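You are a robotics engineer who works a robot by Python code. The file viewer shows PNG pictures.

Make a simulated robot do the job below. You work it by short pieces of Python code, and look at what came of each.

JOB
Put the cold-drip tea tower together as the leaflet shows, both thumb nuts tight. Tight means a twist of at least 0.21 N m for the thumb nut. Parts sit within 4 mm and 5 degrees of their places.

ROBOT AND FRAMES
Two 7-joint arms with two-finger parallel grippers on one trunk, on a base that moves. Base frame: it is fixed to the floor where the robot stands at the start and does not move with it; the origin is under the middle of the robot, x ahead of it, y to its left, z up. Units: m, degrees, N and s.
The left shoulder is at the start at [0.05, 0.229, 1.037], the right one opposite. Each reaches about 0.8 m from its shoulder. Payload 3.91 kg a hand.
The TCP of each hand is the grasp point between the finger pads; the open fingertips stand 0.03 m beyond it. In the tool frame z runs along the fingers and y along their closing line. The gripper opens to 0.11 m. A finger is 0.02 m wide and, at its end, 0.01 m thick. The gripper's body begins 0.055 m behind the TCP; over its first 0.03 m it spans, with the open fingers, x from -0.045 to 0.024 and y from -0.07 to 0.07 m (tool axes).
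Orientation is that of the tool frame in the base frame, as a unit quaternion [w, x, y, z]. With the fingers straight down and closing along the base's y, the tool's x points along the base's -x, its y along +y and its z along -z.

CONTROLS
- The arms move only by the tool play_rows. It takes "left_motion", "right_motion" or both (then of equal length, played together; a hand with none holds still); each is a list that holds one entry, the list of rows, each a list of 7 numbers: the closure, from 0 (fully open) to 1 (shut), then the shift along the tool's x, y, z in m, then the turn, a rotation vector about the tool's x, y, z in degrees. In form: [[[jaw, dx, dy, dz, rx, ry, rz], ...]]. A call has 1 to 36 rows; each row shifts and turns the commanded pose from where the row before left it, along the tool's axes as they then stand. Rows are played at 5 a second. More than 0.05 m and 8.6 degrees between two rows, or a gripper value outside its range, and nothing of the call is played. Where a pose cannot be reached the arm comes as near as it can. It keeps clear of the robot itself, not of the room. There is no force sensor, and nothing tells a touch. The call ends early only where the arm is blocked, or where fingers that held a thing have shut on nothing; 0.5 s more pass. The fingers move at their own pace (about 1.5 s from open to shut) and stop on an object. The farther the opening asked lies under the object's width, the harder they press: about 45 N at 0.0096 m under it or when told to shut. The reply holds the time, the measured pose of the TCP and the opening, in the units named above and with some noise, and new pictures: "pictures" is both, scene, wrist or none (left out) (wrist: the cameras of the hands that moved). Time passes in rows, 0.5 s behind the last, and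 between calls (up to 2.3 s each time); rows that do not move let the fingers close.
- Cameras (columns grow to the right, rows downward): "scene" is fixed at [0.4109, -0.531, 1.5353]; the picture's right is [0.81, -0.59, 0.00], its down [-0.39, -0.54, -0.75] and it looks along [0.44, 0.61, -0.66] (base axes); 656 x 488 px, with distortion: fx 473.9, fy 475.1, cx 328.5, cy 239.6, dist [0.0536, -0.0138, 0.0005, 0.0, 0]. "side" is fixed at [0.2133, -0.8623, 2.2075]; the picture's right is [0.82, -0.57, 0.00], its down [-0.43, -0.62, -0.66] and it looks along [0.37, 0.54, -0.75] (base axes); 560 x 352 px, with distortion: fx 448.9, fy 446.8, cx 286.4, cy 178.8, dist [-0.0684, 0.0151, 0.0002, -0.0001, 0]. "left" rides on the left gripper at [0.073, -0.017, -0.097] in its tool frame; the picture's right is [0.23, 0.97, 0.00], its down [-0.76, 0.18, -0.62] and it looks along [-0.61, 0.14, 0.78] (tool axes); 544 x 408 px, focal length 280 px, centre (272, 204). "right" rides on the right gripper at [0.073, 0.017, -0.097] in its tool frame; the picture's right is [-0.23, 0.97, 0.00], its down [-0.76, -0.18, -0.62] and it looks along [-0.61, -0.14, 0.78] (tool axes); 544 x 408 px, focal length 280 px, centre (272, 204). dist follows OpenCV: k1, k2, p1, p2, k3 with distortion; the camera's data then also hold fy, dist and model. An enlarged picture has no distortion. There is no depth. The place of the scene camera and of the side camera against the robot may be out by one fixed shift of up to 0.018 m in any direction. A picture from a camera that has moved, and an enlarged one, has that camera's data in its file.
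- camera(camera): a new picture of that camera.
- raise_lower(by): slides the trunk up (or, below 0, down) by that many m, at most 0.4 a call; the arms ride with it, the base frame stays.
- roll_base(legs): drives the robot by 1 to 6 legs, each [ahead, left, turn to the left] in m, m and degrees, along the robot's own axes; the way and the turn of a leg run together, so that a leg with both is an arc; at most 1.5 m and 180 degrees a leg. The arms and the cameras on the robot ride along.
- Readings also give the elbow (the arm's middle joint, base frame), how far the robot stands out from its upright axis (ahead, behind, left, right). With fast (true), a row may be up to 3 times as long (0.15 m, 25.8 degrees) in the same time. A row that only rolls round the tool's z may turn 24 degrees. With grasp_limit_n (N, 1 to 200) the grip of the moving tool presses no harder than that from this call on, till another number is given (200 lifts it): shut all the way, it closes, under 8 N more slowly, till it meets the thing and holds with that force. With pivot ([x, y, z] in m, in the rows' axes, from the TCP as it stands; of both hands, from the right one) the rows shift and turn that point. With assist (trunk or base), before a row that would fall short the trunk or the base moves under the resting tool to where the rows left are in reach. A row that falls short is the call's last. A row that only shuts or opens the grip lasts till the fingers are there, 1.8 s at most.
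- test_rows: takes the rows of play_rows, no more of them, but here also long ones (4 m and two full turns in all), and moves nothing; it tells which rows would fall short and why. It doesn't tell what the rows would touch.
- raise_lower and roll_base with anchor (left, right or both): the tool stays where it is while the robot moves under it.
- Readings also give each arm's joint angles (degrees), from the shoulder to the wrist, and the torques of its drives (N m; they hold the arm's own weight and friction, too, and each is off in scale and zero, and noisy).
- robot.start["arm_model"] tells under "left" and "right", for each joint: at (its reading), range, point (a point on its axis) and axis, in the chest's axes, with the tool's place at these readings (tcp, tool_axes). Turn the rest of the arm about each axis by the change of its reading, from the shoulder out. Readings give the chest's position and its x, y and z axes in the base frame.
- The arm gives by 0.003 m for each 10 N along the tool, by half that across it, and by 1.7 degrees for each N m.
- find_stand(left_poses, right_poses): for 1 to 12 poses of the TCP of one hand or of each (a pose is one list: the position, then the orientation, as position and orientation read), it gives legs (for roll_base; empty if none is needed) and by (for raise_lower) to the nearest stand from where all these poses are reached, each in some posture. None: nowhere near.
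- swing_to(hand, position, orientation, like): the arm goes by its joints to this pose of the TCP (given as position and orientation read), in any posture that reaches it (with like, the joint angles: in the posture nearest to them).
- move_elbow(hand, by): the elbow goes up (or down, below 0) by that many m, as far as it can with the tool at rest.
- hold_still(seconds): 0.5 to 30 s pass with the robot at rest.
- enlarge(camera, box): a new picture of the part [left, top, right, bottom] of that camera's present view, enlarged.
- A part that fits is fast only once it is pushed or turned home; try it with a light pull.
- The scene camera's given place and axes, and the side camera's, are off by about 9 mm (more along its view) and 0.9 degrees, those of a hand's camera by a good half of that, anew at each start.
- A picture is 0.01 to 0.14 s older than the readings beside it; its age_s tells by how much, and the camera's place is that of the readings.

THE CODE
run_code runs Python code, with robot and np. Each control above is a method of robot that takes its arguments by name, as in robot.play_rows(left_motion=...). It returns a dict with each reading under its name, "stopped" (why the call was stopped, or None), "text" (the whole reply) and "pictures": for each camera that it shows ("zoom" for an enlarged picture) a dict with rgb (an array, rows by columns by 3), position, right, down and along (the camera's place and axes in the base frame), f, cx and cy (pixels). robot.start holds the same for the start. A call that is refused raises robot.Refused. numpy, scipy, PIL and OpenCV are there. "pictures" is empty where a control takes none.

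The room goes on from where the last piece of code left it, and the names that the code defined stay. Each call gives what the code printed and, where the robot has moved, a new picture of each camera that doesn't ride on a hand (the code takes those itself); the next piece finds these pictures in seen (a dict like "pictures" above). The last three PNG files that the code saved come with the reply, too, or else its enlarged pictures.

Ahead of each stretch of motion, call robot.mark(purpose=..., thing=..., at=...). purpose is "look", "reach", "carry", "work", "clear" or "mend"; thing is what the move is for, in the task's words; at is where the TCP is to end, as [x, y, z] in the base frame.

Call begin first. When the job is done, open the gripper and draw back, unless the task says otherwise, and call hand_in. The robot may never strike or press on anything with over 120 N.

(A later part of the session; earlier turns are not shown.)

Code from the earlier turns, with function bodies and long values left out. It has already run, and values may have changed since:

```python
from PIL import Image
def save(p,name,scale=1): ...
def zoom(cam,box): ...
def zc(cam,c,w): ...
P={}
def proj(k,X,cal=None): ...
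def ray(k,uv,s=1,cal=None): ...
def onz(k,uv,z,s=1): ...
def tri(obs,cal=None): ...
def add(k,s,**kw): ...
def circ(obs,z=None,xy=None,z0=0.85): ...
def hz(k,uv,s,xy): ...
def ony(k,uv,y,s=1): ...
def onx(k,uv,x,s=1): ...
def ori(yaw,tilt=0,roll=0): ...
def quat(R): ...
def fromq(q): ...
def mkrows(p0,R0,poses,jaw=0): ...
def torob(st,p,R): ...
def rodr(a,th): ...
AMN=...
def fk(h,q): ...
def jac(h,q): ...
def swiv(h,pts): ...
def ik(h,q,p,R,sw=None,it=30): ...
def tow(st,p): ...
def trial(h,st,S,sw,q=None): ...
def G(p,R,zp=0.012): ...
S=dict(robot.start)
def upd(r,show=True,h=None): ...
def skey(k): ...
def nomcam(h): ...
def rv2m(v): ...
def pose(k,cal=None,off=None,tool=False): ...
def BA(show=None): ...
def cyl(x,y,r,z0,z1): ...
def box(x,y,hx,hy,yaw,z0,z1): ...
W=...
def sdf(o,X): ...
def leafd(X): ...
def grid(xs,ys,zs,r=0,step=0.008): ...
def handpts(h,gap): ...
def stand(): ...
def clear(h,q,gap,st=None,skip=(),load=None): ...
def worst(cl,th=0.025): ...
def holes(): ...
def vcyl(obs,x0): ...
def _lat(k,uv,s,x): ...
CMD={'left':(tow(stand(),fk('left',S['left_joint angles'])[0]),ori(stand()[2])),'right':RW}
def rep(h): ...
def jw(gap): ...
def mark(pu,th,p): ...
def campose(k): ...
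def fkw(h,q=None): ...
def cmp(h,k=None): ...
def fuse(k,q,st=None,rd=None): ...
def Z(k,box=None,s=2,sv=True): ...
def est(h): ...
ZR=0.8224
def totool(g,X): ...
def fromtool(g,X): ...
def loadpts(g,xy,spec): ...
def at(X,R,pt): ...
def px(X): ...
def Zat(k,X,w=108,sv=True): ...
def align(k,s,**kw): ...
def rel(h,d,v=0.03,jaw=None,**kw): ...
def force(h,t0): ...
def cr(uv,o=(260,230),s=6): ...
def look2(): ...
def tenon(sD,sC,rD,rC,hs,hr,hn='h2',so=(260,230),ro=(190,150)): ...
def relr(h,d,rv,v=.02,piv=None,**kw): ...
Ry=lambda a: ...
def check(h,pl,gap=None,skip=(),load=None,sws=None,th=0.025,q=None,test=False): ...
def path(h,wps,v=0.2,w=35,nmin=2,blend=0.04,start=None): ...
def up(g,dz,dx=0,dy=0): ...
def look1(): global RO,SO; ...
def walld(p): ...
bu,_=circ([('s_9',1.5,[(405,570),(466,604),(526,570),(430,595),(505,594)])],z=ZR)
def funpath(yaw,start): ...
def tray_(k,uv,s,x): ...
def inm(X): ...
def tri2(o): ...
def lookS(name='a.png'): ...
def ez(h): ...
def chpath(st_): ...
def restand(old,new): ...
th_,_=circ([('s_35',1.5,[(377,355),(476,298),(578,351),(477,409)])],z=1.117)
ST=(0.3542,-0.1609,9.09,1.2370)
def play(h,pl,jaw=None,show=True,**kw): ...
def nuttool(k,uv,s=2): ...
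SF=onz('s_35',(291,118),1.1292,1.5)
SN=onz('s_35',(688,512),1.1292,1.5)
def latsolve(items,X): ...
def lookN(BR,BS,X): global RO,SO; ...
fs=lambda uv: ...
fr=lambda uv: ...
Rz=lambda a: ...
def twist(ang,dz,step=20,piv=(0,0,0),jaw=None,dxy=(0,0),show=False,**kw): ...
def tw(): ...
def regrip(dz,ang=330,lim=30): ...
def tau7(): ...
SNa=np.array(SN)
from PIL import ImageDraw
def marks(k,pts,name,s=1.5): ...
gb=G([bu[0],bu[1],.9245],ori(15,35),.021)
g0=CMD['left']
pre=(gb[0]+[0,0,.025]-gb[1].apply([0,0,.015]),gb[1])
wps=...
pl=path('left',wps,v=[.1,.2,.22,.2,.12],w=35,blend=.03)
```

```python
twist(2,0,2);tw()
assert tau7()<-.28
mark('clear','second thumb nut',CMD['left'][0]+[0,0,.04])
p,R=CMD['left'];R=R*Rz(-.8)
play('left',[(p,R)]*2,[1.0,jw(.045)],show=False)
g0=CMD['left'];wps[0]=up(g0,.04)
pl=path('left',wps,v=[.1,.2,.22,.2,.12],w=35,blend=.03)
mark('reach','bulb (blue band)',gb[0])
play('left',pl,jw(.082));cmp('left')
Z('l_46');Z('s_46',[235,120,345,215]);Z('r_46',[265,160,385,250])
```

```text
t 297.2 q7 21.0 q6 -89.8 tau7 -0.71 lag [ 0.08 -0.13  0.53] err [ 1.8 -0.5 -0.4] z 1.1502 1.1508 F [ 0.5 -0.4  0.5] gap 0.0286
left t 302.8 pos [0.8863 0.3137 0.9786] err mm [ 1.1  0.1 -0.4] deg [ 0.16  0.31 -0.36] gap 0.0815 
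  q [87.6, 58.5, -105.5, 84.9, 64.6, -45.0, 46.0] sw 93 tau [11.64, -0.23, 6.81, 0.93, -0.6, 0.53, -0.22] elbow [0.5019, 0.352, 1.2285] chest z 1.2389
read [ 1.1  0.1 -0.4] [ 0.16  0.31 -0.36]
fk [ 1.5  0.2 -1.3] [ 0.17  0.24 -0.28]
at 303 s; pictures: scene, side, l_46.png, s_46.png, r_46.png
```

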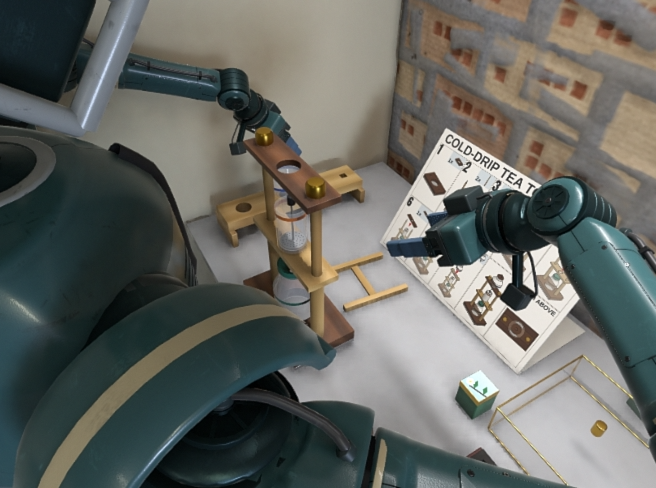

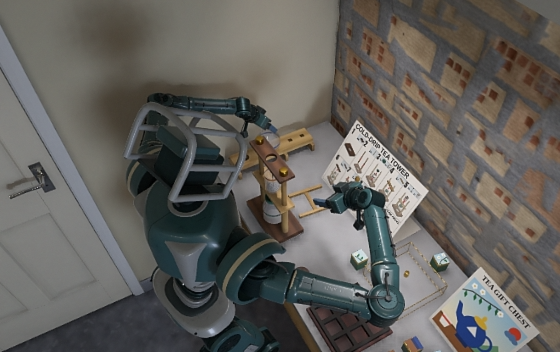

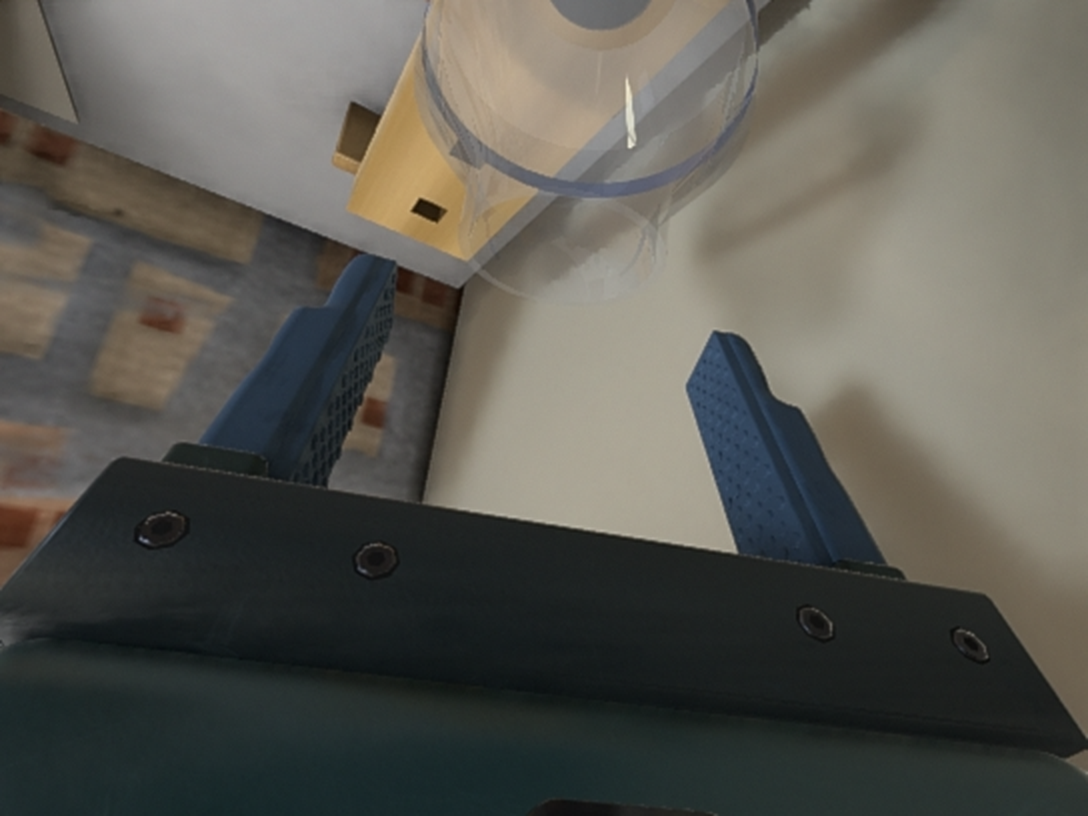

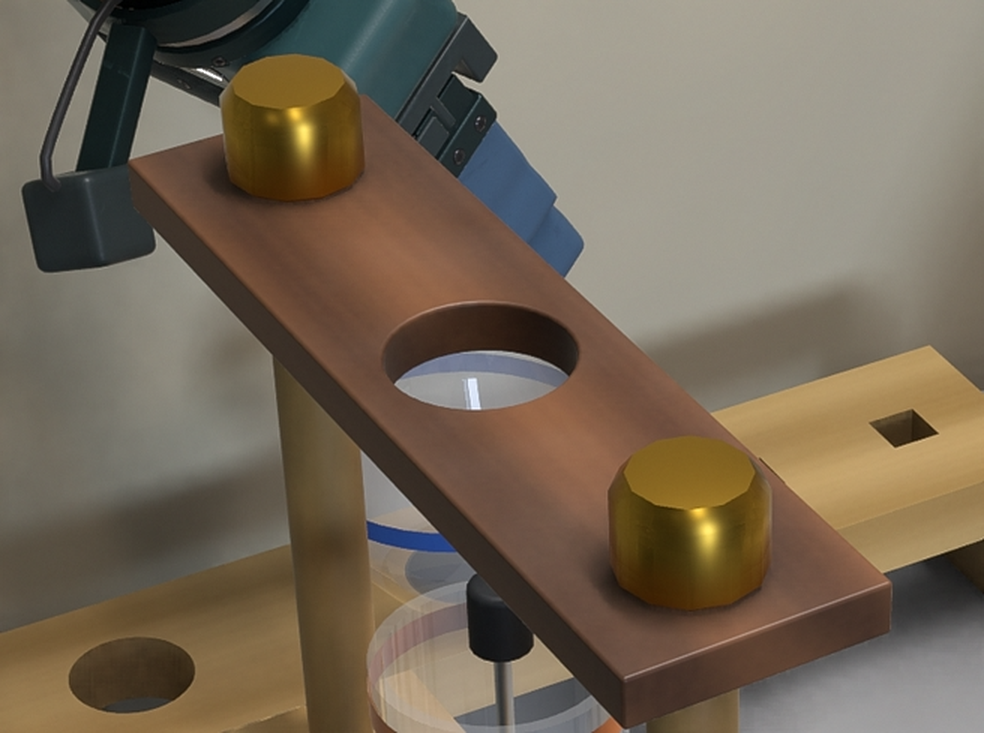

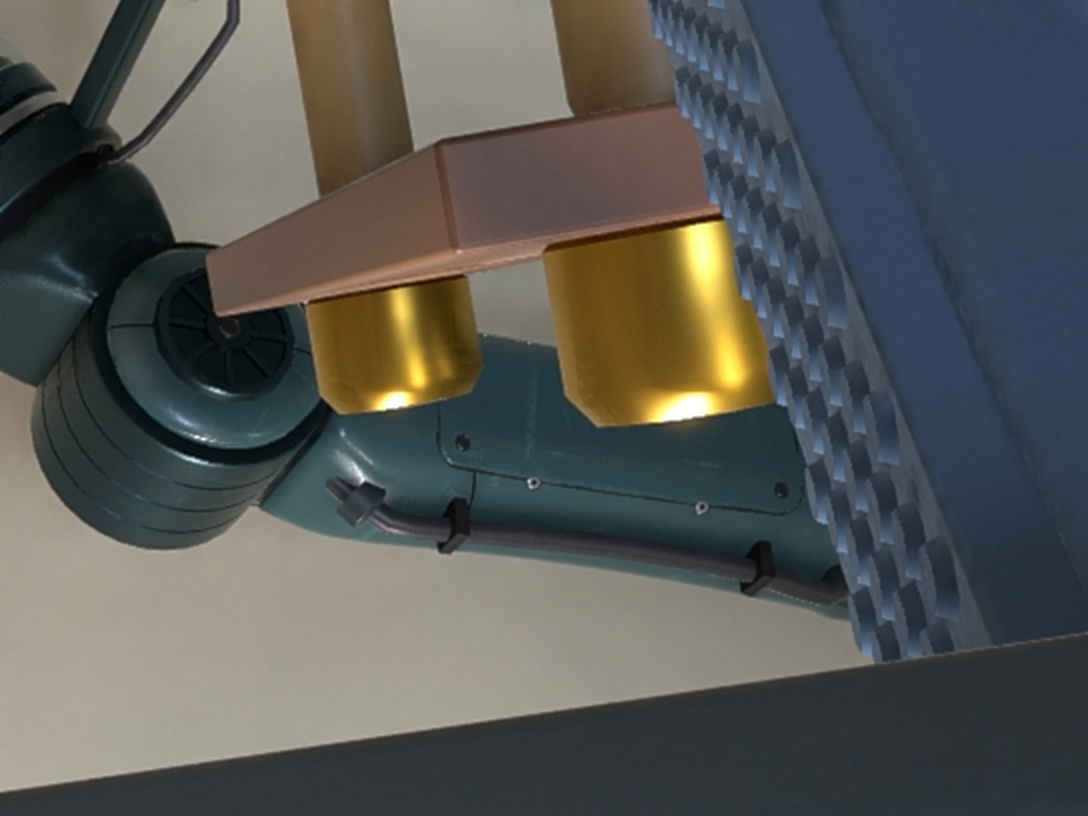

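```python
def rings(k,rs,name,s=2,gain=1,n=24):
    a=P[k]['rgb'].astype(float);a=np.clip((a-a.mean())*gain+ (128 if gain!=1 else a.mean()),0,255).astype(np.uint8)
    im=Image.fromarray(a);im=im.resize((int(im.width*s),int(im.height*s)),Image.LANCZOS);dr=ImageDraw.Draw(im)
    for xy,z,r in rs:
        for t in np.linspace(0,2*np.pi,n,endpoint=False):
            u,v=np.array(proj(k,np.array([xy[0]+r*np.cos(t),xy[1]+r*np.sin(t),z])))*s;dr.ellipse([u-1.5,v-1.5,u+1.5,v+1.5],fill='red')
    im.save(name)
Z('l_47',[185,0,405,165],sv=False)
rings('l_47',[(bu,.932,.0285),(bu,.910,.0285),(bu,ZR,.0183)],'a.png',gain=2)
rings('l_47',[],'b.png',gain=2.5)
```

```text
at 303 s; pictures: a.png, b.png
```

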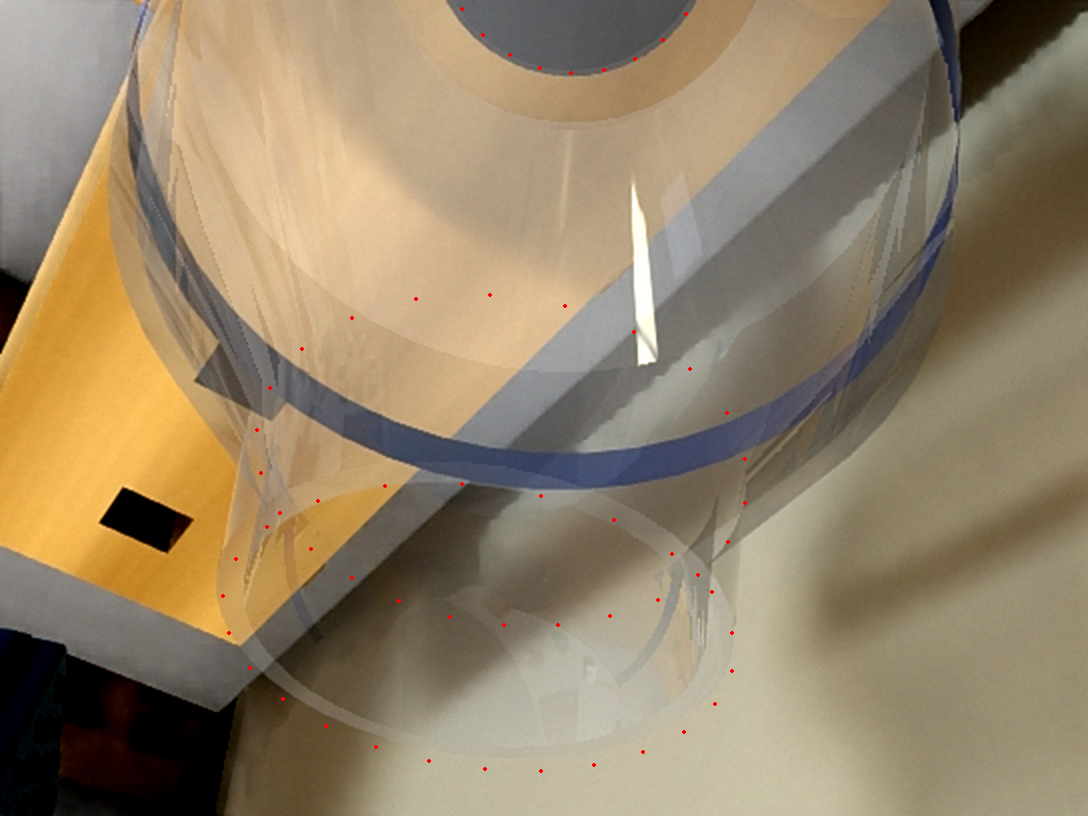

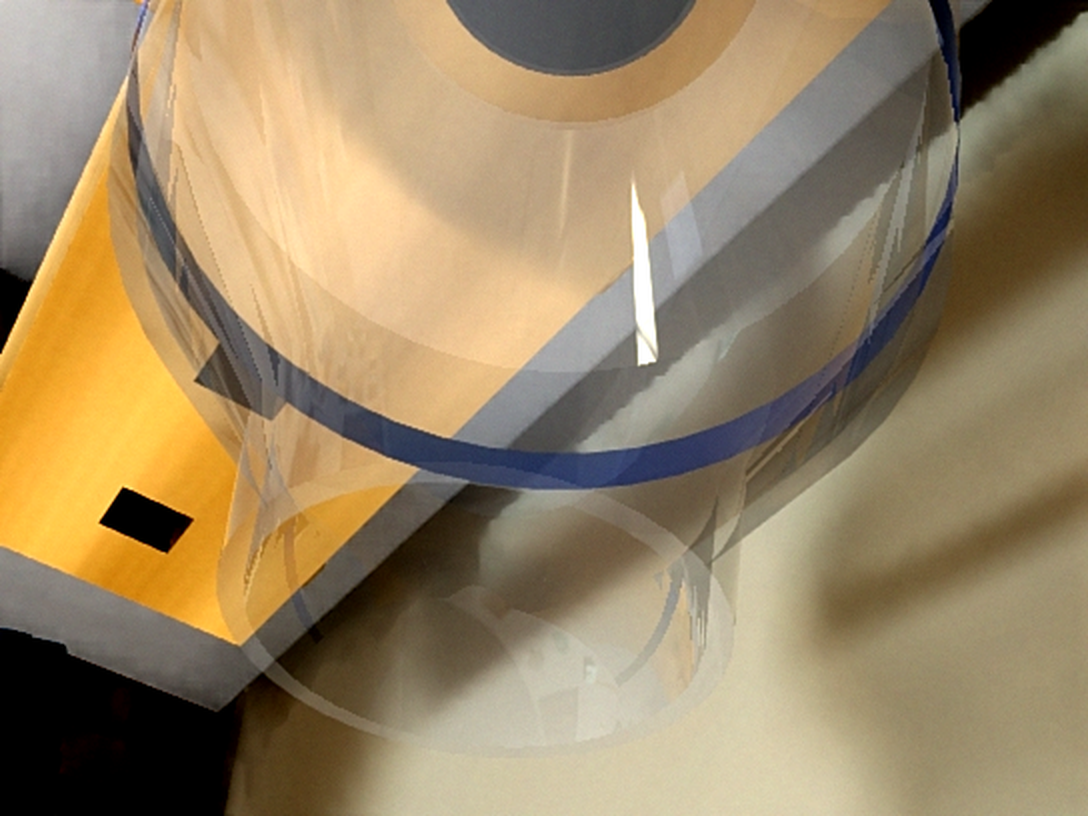

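```python
from scipy.optimize import least_squares
rim=[(217,590),(222,620),(250,665),(330,720),(420,748),(520,759),(620,748),(700,703),(735,635),(715,575),(660,525),(600,495),(400,468),(320,482),(260,515),(228,555)]
plug=[(447,0),(480,40),(520,65),(575,76),(630,64),(670,37),(696,0)]
def cfit(k,uvs,z,s):
    X=np.array([onz(k,u,z,s) for u in uvs])[:,:2]
    r=least_squares(lambda c:np.linalg.norm(X-c[:2],axis=1)-c[2],np.r_[X.mean(0),.02]);return np.round(r.x,4),round(float(r.fun.std()*1000),2)
for z in (.928,.930,.931,.932): print(z,cfit('l_47',rim,z,2))
for z in (ZR,ZR+.002,ZR+.004): print(z,cfit('l_47',plug,z,2))
print(bu,P['l_47']['tcp'][0]-CMD['left'][0]);cmp('left','l_47')
```

```text
0.928 (array([0.9088, 0.3199, 0.0297]), 0.33)
0.93 (array([0.9058, 0.3186, 0.029 ]), 0.32)
0.931 (array([0.9043, 0.318 , 0.0287]), 0.32)
0.932 (array([0.9029, 0.3174, 0.0283]), 0.32)
0.8224 (array([0.905 , 0.3183, 0.0192]), 0.11)
0.8244 (array([0.9037, 0.3177, 0.019 ]), 0.11)
0.8264 (array([0.9024, 0.3172, 0.0188]), 0.1)
[0.9052 0.3189 0.8224 0.0194] [ 0.0016 -0.0001 -0.0012]
read [ 1.1  0.1 -0.4] [ 0.16  0.31 -0.36]
fk [ 1.5  0.2 -1.3] [ 0.17  0.24 -0.28]
cam [ 1.6 -0.1 -1.2] [ 0.16  0.29 -0.28]
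at 303 s; pictures: none, as the robot has not moved
```

```python
BU=np.array([.9050,.3183,ZR])
gb=G([BU[0]-.0014,BU[1],.9238],ori(15,35),.021)
pl=path('left',[gb],v=.06)
play('left',pl+[gb],[jw(.074)]*len(pl)+[1.0],grasp_limit_n=28)
cmp('left');tb0=np.array(S['left_joint torques'])
Z('l_48');eb=P['l_48']['tcp'];cmp('left','l_48')
rings('l_48',[(BU,.9305,.029),(BU,ZR,.0192)],'a.png',gain=1.5)
```

```text
left t 305.2 pos [0.894  0.3143 0.9424] err mm [ 2.  -0.9  1.4] deg [ 0.4  -0.06  0.19] gap 0.0571 
  q [82.8, 55.6, -105.5, 80.3, 61.8, -40.7, 48.1] sw 95 tau [11.35, 0.49, 5.86, 0.91, -0.51, 0.45, -0.25] elbow [0.5158, 0.3446, 1.2106] chest z 1.239
read [ 2.  -0.9  1.4] [ 0.4  -0.06  0.19]
fk [ 1.6 -0.1 -0.2] [ 0.28 -0.07  0.12]
read [ 2.  -0.9  1.4] [ 0.4  -0.06  0.19]
fk [ 1.6 -0.1 -0.2] [ 0.28 -0.07  0.12]
cam [ 2.  -0.6  0. ] [ 0.29 -0.04  0.14]
at 305 s; pictures: scene, side, l_48.png, a.png
```

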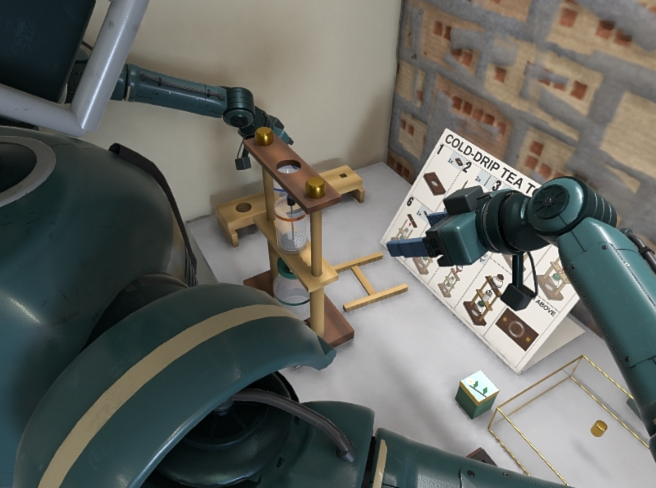

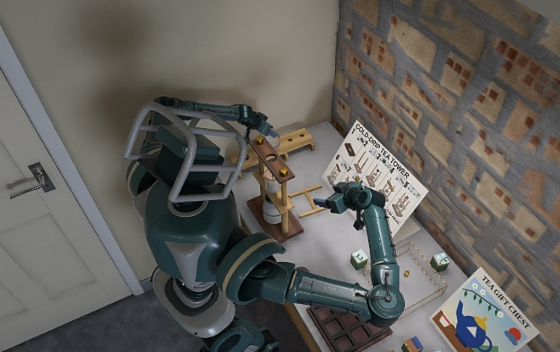

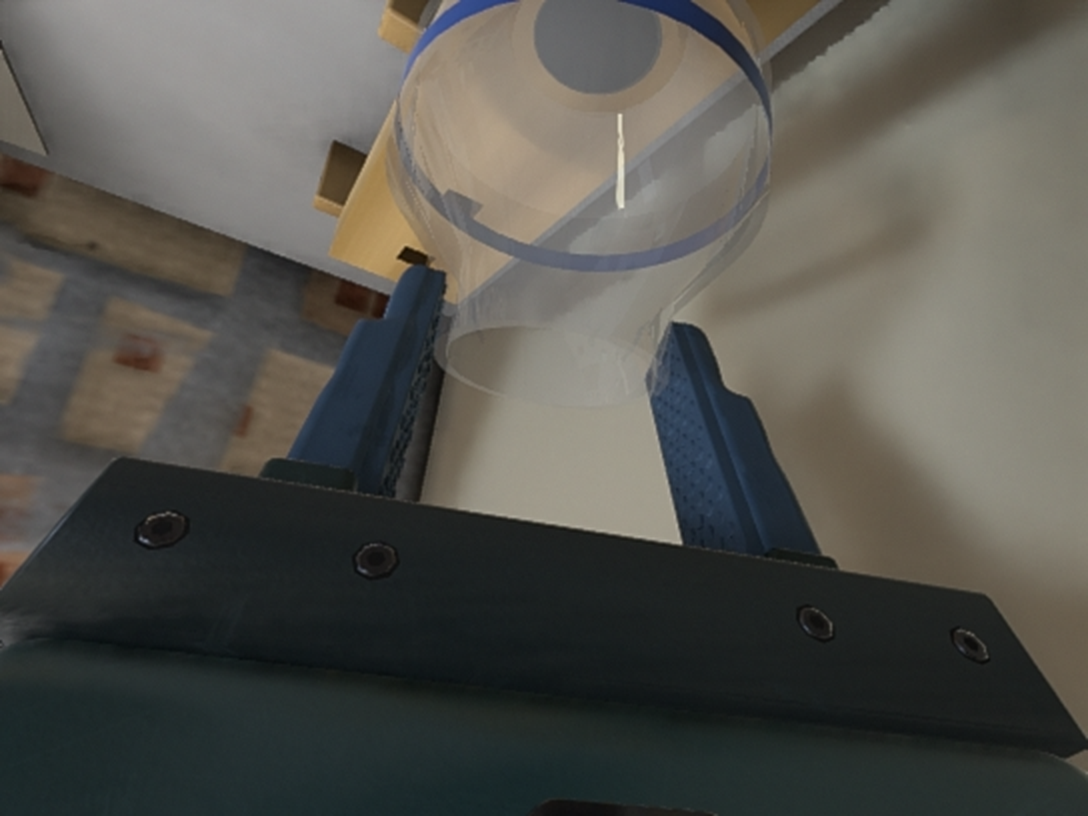

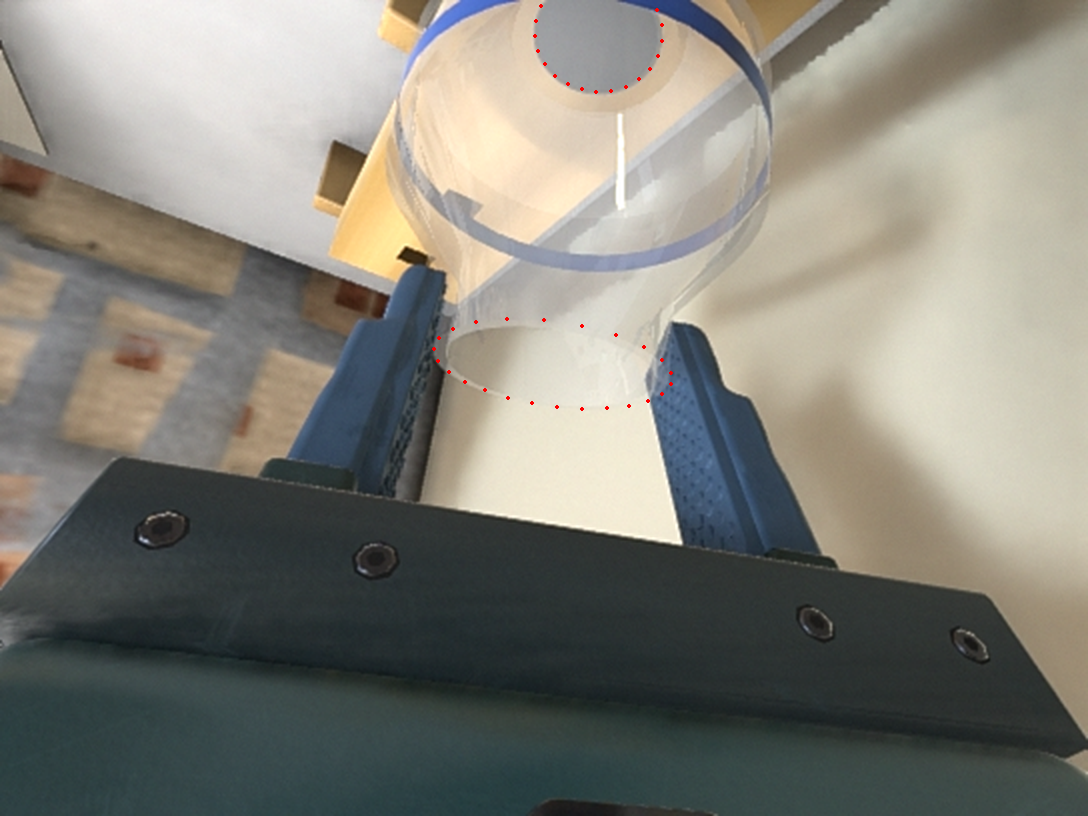

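```python
bs=totool(eb,BU);bax=eb[1].inv().apply([0,0,1]);print(bs,bax)
ldb=loadpts(eb,BU,[(.783,.007),(.795,.009),(.815,.019),(.85,.035),(.868,.05),(.91,.03)])
W.pop('bulb')
g0=CMD['left'];TH=np.array([th_[0]+.0004,th_[1]-.0003,1.117])
Rt=ori(-40,35);gt=at(TH,Rt,bs)
wps=[up(g0,.02),up(g0,.075),at([.88,.23,1.09],ori(-3,35),bs),at([.835,.11,1.182],ori(-22,35),bs),at([.77,.035,1.18],ori(-36,35),bs),up(gt,.058),up(gt,.04)]
pl=path('left',wps,v=[.05,.12,.2,.2,.16,.1,.06],w=35,blend=.03)
check('left',pl,load=ldb,test=True,th=.045)
for p in pl[-10:]: print(np.round(fromtool(p,bs)-TH,3))
```

```text
[0.0587 0.0001 0.1037] [-0.5753  0.0047 -0.818 ]
sw 91 n 23 margin (25, 4, 21) err 0.000 [118.  55. -82. 119. 108. -75.  21.] {'load-rack': (-39, 1), 'load-top': (-6, 22), 'load-table': (20, 0), 'load-n1': (43, 16), 'load-n2': (44, 22), 'fore-wall': (44, 7)}
every row is in reach
[0.11  0.125 0.034]
[0.098 0.096 0.055]
[0.082 0.07  0.064]
[0.061 0.046 0.064]
[0.041 0.023 0.063]
[0.021 0.008 0.061]
[0.006 0.002 0.057]
[0.    0.    0.049]
[0.    0.    0.042]
[0.   0.   0.04]
at 305 s; pictures: scene, side
```

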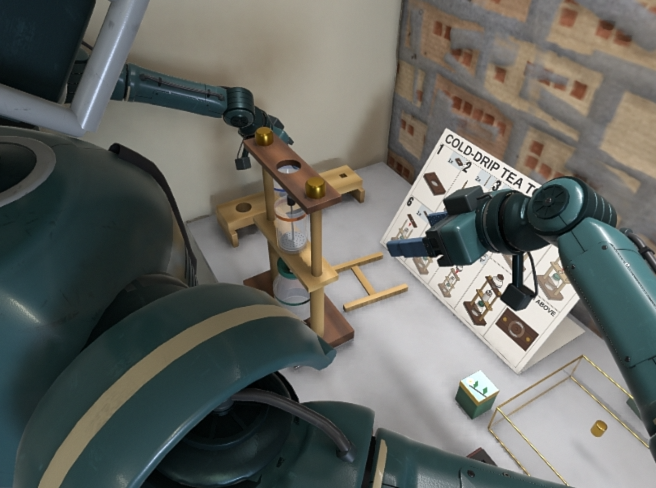

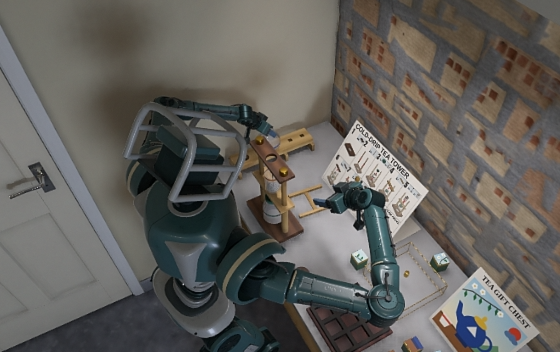

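```python
wps=[up(g0,.02),up(g0,.08),at([.88,.23,1.09],ori(-3,35),bs),at([.835,.11,1.184],ori(-22,35),bs),at([.77,.035,1.182],ori(-36,35),bs),up(gt,.06),up(gt,.051)]
pl=path('left',wps,v=[.05,.12,.2,.2,.16,.1,.06],w=35,blend=.03)
for p in pl[:9]:
    dd=fromtool(p,bs)-fromtool(g0,bs);print(np.round(dd,3));assert dd[2]>.055 or np.linalg.norm(dd[:2])<.0005
mark('carry','bulb (blue band)',gt[0])
play('left',pl);cmp('left');t0=np.array(S['left_joint torques'])
Z('l_49');print('seat-hole',np.round((fromtool(P['l_49']['tcp'],bs)-TH)*1000,1),P['l_49']['tcp'][1].apply(bax))
Z('s_49',[215,85,365,197]);Z('r_49',[250,160,400,272])
```

```text
[-0.     0.     0.002]
[-0.     0.     0.008]
[-0.     0.     0.018]
[-0.     0.     0.036]
[-0.     0.     0.059]
[-0.001 -0.005  0.086]
[-0.005 -0.018  0.119]
[-0.009 -0.035  0.154]
[-0.013 -0.051  0.189]
left t 310.0 pos [0.7338 0.0306 1.2875] err mm [ 2.6 -1.6  0.8] deg [ 0.27  0.19 -0.3 ] gap 0.0568 
  q [119.4, 54.4, -82.3, 117.7, 109.3, -76.0, 20.0] sw 92 tau [9.42, -2.0, 6.29, -1.97, -0.55, 0.85, -0.36] elbow [0.4992, 0.3382, 1.3374] chest z 1.2386
read [ 2.6 -1.6  0.8] [ 0.27  0.19 -0.3 ]
fk [ 1.2 -0.9 -0.8] [ 0.2   0.15 -0.16]
seat-hole [ 1.5 -0.7 50.8] [ 0.0075 -0.0012  1.    ]
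at 310 s; pictures: scene, side, l_49.png, s_49.png, r_49.png
```

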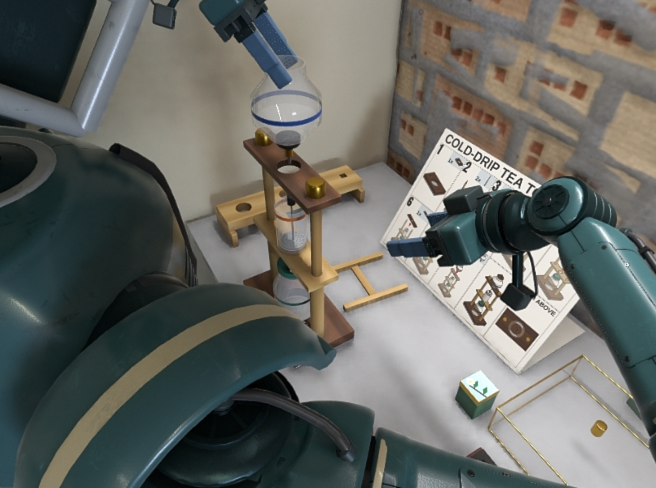

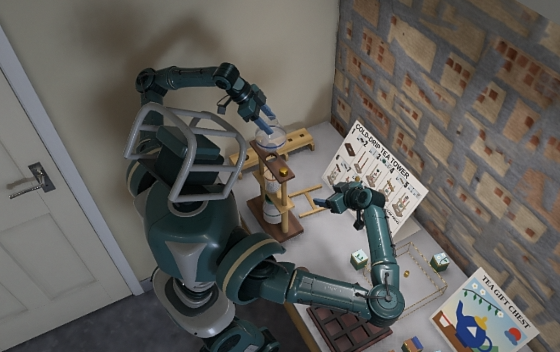

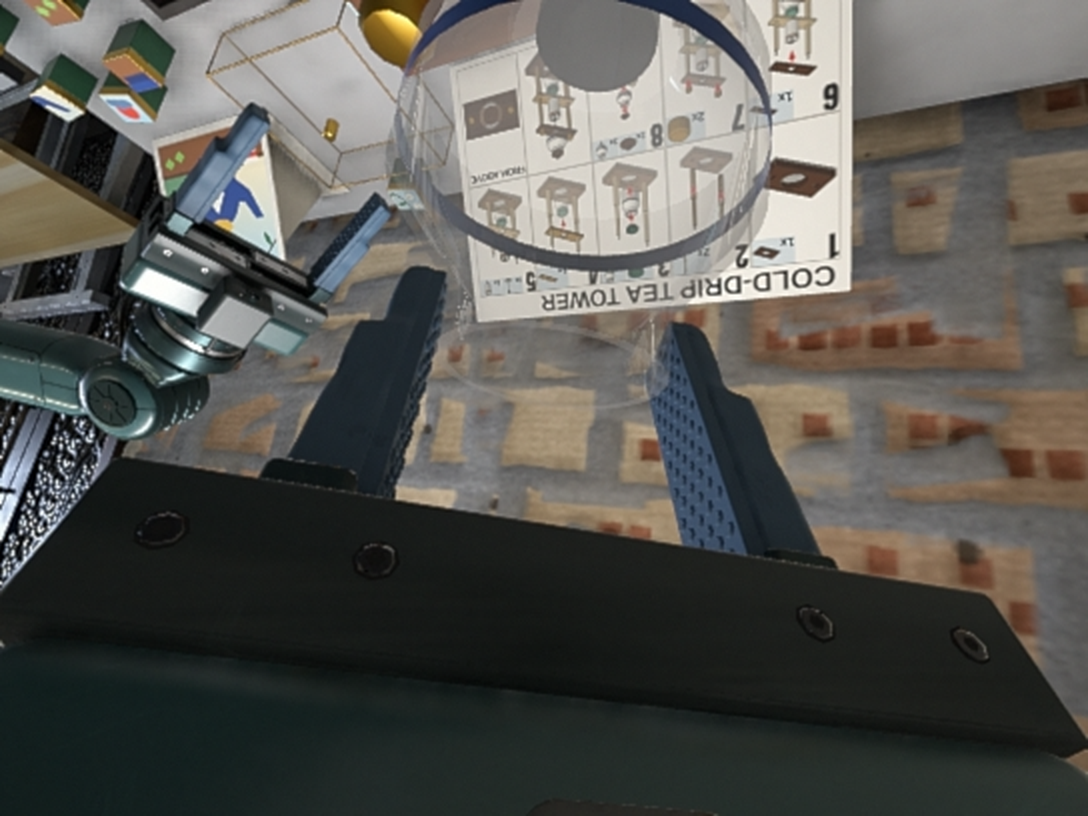

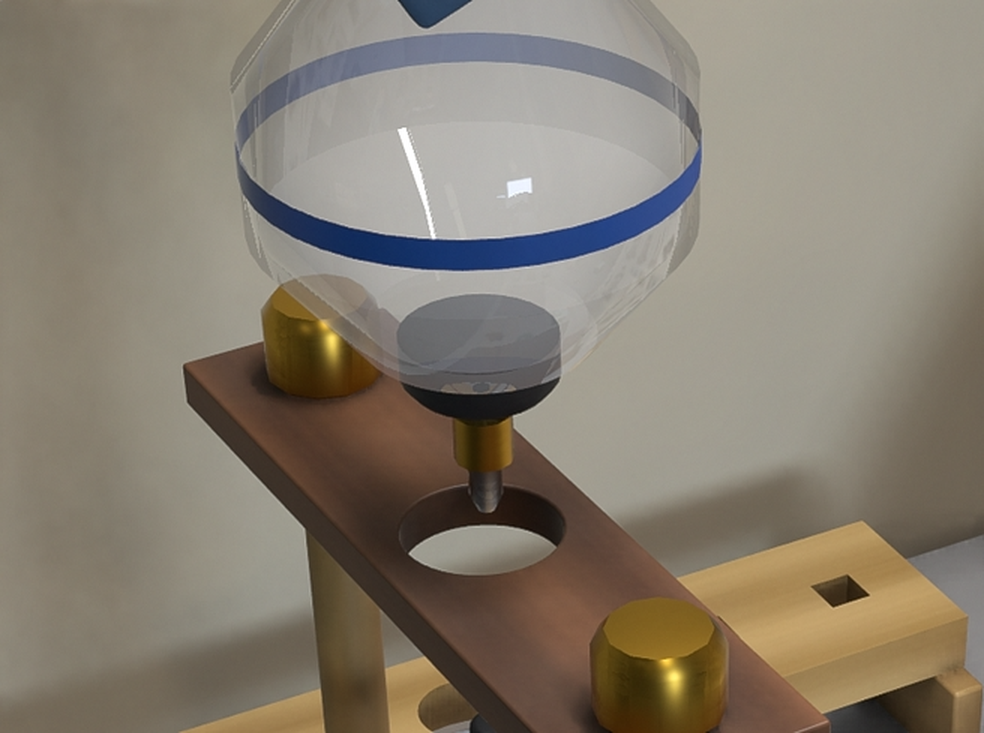

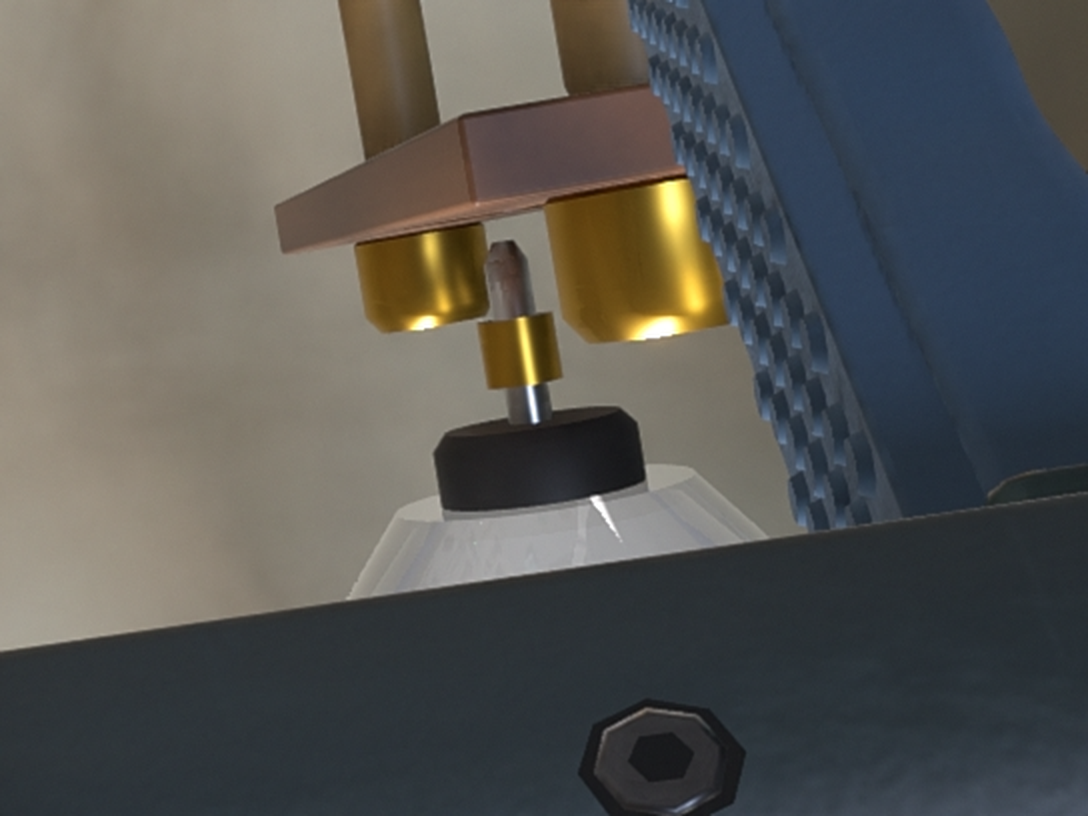

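```python
hole=[(398,536),(405,556),(430,570),(480,576),(530,567),(558,548),(567,526),(555,505),(525,488),(450,487),(415,504)]
print(cfit('s_49',hole,1.117,1.5),TH)
for k,s,pts in [('s_49',1.5,[(397,340),(560,338),(486,511),(398,535),(567,527),(236,150),(703,140)]),('r_49',2,[(434,455),(641,428),(443,518),(649,490),(502,241),(530,423),(394,517),(694,468)])]:
    for p in pts: print(k,p,hz(k,p,s,TH))
print('far nut',hz('r_49',(360,285),2,np.array(SF)),hz('r_49',(486,265),2,np.array(SF)),'near',hz('r_49',(554,265),2,SNa))
```

```text
(array([0.7394, 0.024 , 0.0202]), 0.33) [0.74   0.0249 1.117 ]
s_49 (397, 340) (1.1675, -0.0167)
s_49 (560, 338) (1.1665, 0.0201)
s_49 (486, 511) (1.1212, 0.0013)
s_49 (398, 535) (1.116, -0.0198)
s_49 (567, 527) (1.1162, 0.0202)
s_49 (236, 150) (1.2161, -0.048)
s_49 (703, 140) (1.2151, 0.0525)
r_49 (434, 455) (1.1583, 0.0186)
r_49 (641, 428) (1.1592, -0.0184)
r_49 (443, 518) (1.1699, 0.0189)
r_49 (649, 490) (1.1704, -0.018)
r_49 (502, 241) (1.1222, 0.0002)
r_49 (530, 423) (1.1553, 0.0007)
r_49 (394, 517) (1.1682, 0.0276)
r_49 (694, 468) (1.1675, -0.0263)
far nut (1.1268, 0.0134) (1.1271, -0.0146) near (1.1264, 0.0137)
at 310 s; pictures: none, as the robot has not moved
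```

```python
g=CMD['left']
play('left',path('left',[up(g,-.033,-.0012,.0005),up(g,-.0505,-.0012,.0005)],v=[.06,.02],blend=.005),show=False);tw();cmp('left')
Z('l_50',sv=False);print('seat-hole',np.round((fromtool(P['l_50']['tcp'],bs)-TH)*1000,1))
Z('s_50',[215,85,365,197]);Z('r_50',[250,140,400,252])
```

```text
t 312.3 q7 21.2 q6 -70.7 tau7 -0.36 lag [-0.03  0.09 -0.27] err [ 1.9  0.4 -1.3] z 1.2349 1.2354 F [ 0.6  1.8 -1.6] gap 0.0568
read [ 1.5 -0.1 -0.8] [-0.04  0.07 -0.24]
fk [ 1.9  0.4 -1.3] [-0.03  0.09 -0.27]
seat-hole [ 0.7  0.4 -0.8]
at 312 s; pictures: scene, side, s_50.png, r_50.png
```

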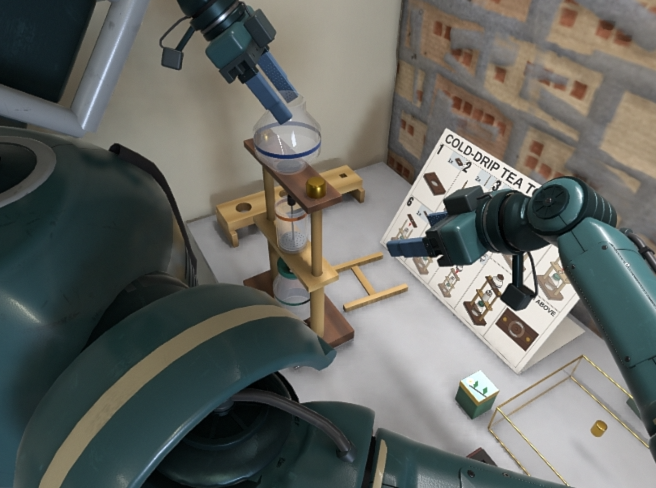

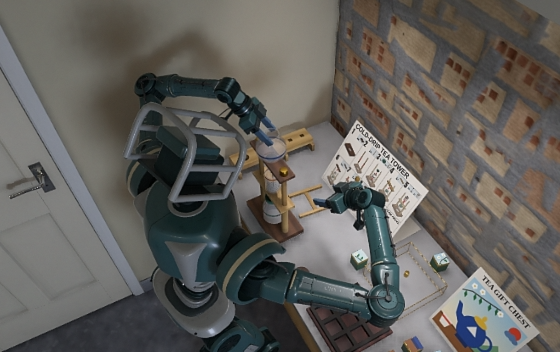

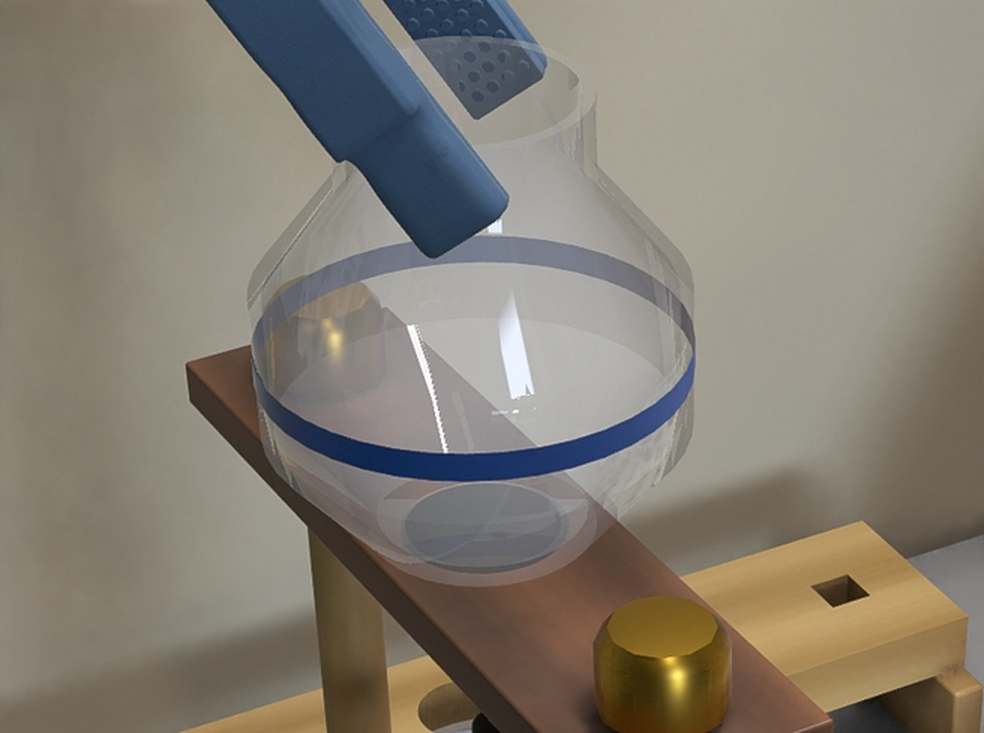

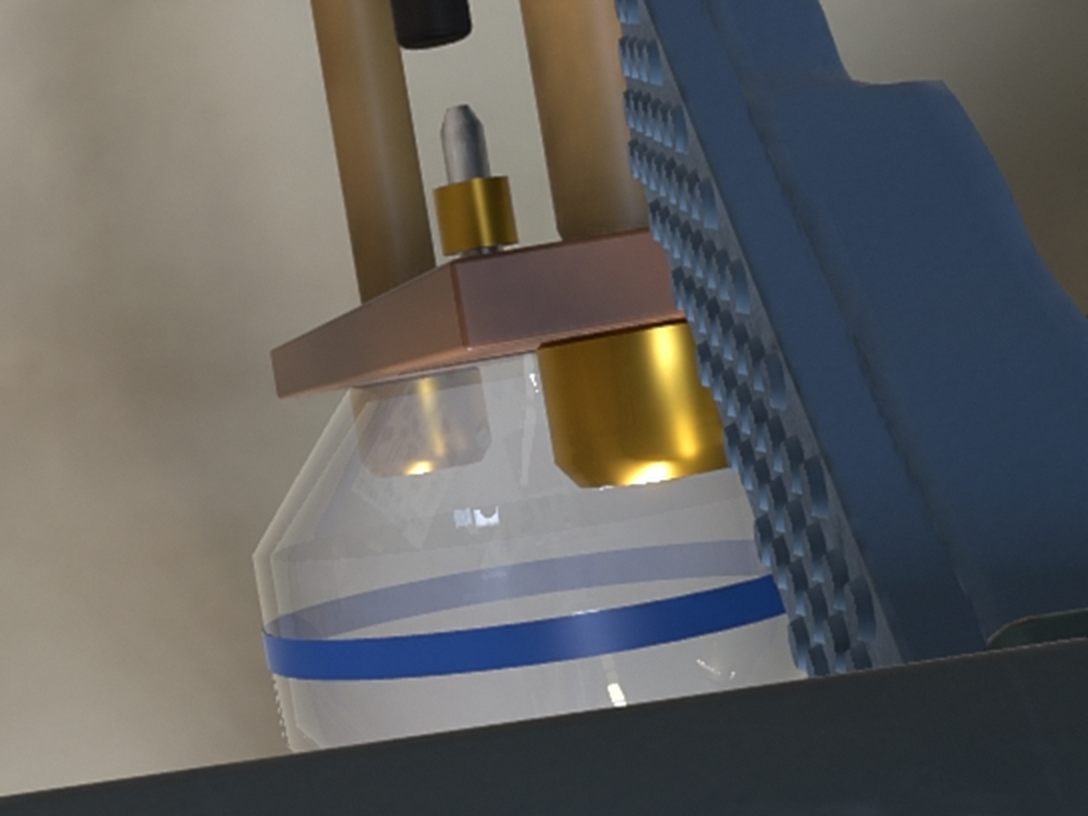

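```python
Z('r_51',[280,150,370,218]);print(hz('r_50',(457,104),2,TH))
W['bulb']=[('c',TH[0],TH[1],.051,1.117,1.181),('c',TH[0],TH[1],.04,1.117,1.198),('c',TH[0],TH[1],.029,1.117,1.2255)]
LD=np.array([.6819,-.2372,.7904])
print(S['right_joint angles'],swiv('right',fk('right',np.array(S['right_joint angles']))[2]))
for tilt in (20,30,38):
  for yp,yq in ((60,85),(85,85)):
    gl=G([LD[0],LD[1],.783],ori(yp,tilt),.023);gq=G([TH[0],TH[1],1.2255+.021],ori(yq,tilt),.023)
    for sw in (65,85):
        print('tilt',tilt,yp,yq,'sw',sw);trial('right',ST,[gl,up(gl,.2,.03,.02),up(gq,.025,.0,-.1),up(gq,.02)],sw,q=S['right_joint angles'])
Zat('s_51',LD,150);Zat('d_51',LD,90)
```

```text
(1.0709, -0.0004)
[79.4, 60.6, -77.8, 110.9, 122.9, -55.1, -48.7] 80.15806247311397
tilt 20 60 85 sw 65
[ 0.68 -0.24  0.8 ] [ 13  46 -58 121  30 -67  11] e0.000 m 23 [ 0.53 -0.58  1.02] w1.03
[ 0.71 -0.22  1.  ] [ 40  43 -49 137  58 -97  22] e0.000 m 7 [ 0.63 -0.55  1.06] w1.00
[ 0.74 -0.08  1.29] [  84   -2  -33   95   80 -128   10] e0.000 m -12 [ 0.74 -0.31  1.22] w0.75
[0.74 0.02 1.29] [  85  -17  -34   78   63 -124    3] e0.000 m -8 [ 0.71 -0.23  1.23] w0.67
tilt 20 60 85 sw 85
[ 0.68 -0.24  0.8 ] [ 37  51 -86 121  32 -58  28] e0.000 m 23 [ 0.6  -0.58  1.07] w1.03
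[ 0.71 -0.22  1.  ] [ 64  52 -75 137  64 -80  31] e0.000 m 7 [ 0.66 -0.58  1.15] w1.02
[ 0.74 -0.08  1.29] [  93   10  -47   95   93 -113   11] e0.000 m 1 [ 0.75 -0.37  1.27] w0.80
[0.74 0.02 1.29] [  94   -8  -48   78   81 -112    7] e0.000 m 3 [ 0.73 -0.27  1.27] w0.71
tilt 20 85 85 sw 65
[ 0.68 -0.25  0.8 ] [ 15  46 -55 117  45 -67 -21] e0.000 m 27 [ 0.54 -0.58  1.02] w1.03
[ 0.71 -0.23  1.  ] [ 42  45 -48 132  69 -93  -6] e0.000 m 12 [ 0.63 -0.56  1.08] w1.01
[ 0.74 -0.08  1.29] [  84   -2  -33   95   80 -128   10] e0.000 m -12 [ 0.74 -0.31  1.22] w0.75
[0.74 0.02 1.29] [  85  -17  -34   78   63 -124    3] e0.000 m -8 [ 0.71 -0.23  1.23] w0.67
tilt 20 85 85 sw 85
[ 0.68 -0.25  0.8 ] [ 39  52 -84 117  48 -55  -7] e0.000 m 27 [ 0.61 -0.59  1.08] w1.04
[ 0.71 -0.23  1.  ] [ 66  54 -76 132  76 -75   0] e0.000 m 12 [ 0.66 -0.59  1.16] w1.03
[ 0.74 -0.08  1.29] [  93   10  -47   95   93 -113   11] e0.000 m 1 [ 0.75 -0.37  1.27] w0.80
[0.74 0.02 1.29] [  94   -8  -48   78   81 -112    7] e0.000 m 3 [ 0.73 -0.27  1.27] w0.71
tilt 30 60 85 sw 65
[ 0.68 -0.25  0.8 ] [  4  49 -52 122  27 -53   8] e0.000 m 22 [ 0.5  -0.6   1.02] w1.06
[ 0.71 -0.23  1.  ] [ 32  50 -46 141  53 -83  20] e0.000 m 2 [ 0.6  -0.59  1.07] w1.04
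[ 0.74 -0.09  1.29] [  82    6  -34  102   83 -116   11] e0.000 m -1 [ 0.75 -0.35  1.21] w0.79
[0.74 0.01 1.29] [  82  -11  -35   88   67 -115    6] e0.000 m 0 [ 0.73 -0.26  1.21] w0.70
tilt 30 60 85 sw 85
[ 0.68 -0.25  0.8 ] [ 30  56 -84 122  22 -45  30] e0.000 m 22 [ 0.58 -0.61  1.07] w1.06
[ 0.71 -0.23  1.  ] [ 60  59 -77 141  56 -68  31] e0.000 m 2 [ 0.63 -0.61  1.15] w1.06
[ 0.74 -0.09  1.29] [  92   17  -49  102   96 -100   11] e0.000 m 14 [ 0.75 -0.41  1.26] w0.84
[0.74 0.01 1.29] [  91   -1  -49   88   83 -101   10] e0.000 m 13 [ 0.74 -0.31  1.25] w0.75
tilt 30 85 85 sw 65
[ 0.68 -0.25  0.8 ] [  8  49 -49 116  52 -55 -30] e0.000 m 28 [ 0.52 -0.59  1.03] w1.05
[ 0.71 -0.23  1.  ] [ 35  53 -44 134  72 -79 -11] e0.000 m 10 [ 0.6  -0.59  1.08] w1.04
[ 0.74 -0.09  1.29] [  82    6  -34  102   83 -116   11] e0.000 m -1 [ 0.75 -0.35  1.21] w0.79
[0.74 0.01 1.29] [  82  -11  -35   88   67 -115    6] e0.000 m 0 [ 0.73 -0.26  1.21] w0.70
tilt 30 85 85 sw 85
[ 0.68 -0.25  0.8 ] [ 33  56 -81 116  52 -41 -16] e0.000 m 28 [ 0.58 -0.61  1.08] w1.06
[ 0.71 -0.23  1.  ] [ 64  62 -78 134  77 -61  -6] e0.000 m 10 [ 0.63 -0.62  1.17] w1.06
[ 0.74 -0.09  1.29] [  92   17  -49  102   96 -100   11] e0.000 m 14 [ 0.75 -0.41  1.26] w0.84
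[0.74 0.01 1.29] [  91   -1  -49   88   83 -101   10] e0.000 m 13 [ 0.74 -0.31  1.25] w0.75
tilt 38 60 85 sw 65
[ 0.67 -0.25  0.8 ] [ -3  51 -48 121  26 -40   6] e0.000 m 23 [ 0.48 -0.61  1.03] w1.07
[ 0.7  -0.23  1.  ] [ 23  55 -41 144  49 -71  17] e0.000 m 0 [ 0.57 -0.61  1.07] w1.06
[ 0.74 -0.09  1.29] [  80   13  -36  108   86 -106   11] e0.000 m 9 [ 0.75 -0.39  1.2 ] w0.82
[0.74 0.01 1.28] [  79   -6  -37   94   69 -107    8] e0.000 m 8 [ 0.73 -0.29  1.19] w0.72
tilt 38 60 85 sw 85
[ 0.67 -0.25  0.8 ] [ 24  58 -80 121  13 -34  33] e0.000 m 23 [ 0.55 -0.62  1.07] w1.07
[ 0.7  -0.23  1.  ] [ 56  65 -77 144  48 -57  31] e0.000 m 0 [ 0.61 -0.63  1.16] w1.08
[ 0.74 -0.09  1.29] [ 91  24 -51 108  97 -89  10] e0.000 m 25 [ 0.74 -0.44  1.26] w0.88
[0.74 0.01 1.28] [ 89   4 -51  94  83 -92  11] e0.000 m 22 [ 0.75 -0.34  1.24] w0.77
tilt 38 85 85 sw 65
[ 0.68 -0.25  0.8 ] [  3  51 -45 114  61 -46 -40] e0.000 m 30 [ 0.5  -0.6   1.03] w1.06
[ 0.71 -0.23  1.  ] [ 28  57 -40 134  75 -68 -17] e0.000 m 10 [ 0.58 -0.61  1.09] w1.07
[ 0.74 -0.09  1.29] [  80   13  -36  108   86 -106   11] e0.000 m 9 [ 0.75 -0.39  1.2 ] w0.82
[0.74 0.01 1.28] [  79   -6  -37   94   69 -107    8] e0.000 m 8 [ 0.73 -0.29  1.19] w0.72
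tilt 38 85 85 sw 85
[ 0.68 -0.25  0.8 ] [ 28  59 -77 114  61 -31 -27] e0.000 m 30 [ 0.57 -0.62  1.08] w1.07
[ 0.71 -0.23  1.  ] [ 61  67 -78 134  79 -50 -12] e0.000 m 10 [ 0.61 -0.63  1.17] w1.08
[ 0.74 -0.09  1.29] [ 91  24 -51 108  97 -89  10] e0.000 m 25 [ 0.74 -0.44  1.26] w0.88
[0.74 0.01 1.28] [ 89   4 -51  94  83 -92  11] e0.000 m 22 [ 0.75 -0.34  1.24] w0.77
at 312 s; pictures: r_51.png, s_51.png, d_51.png
```

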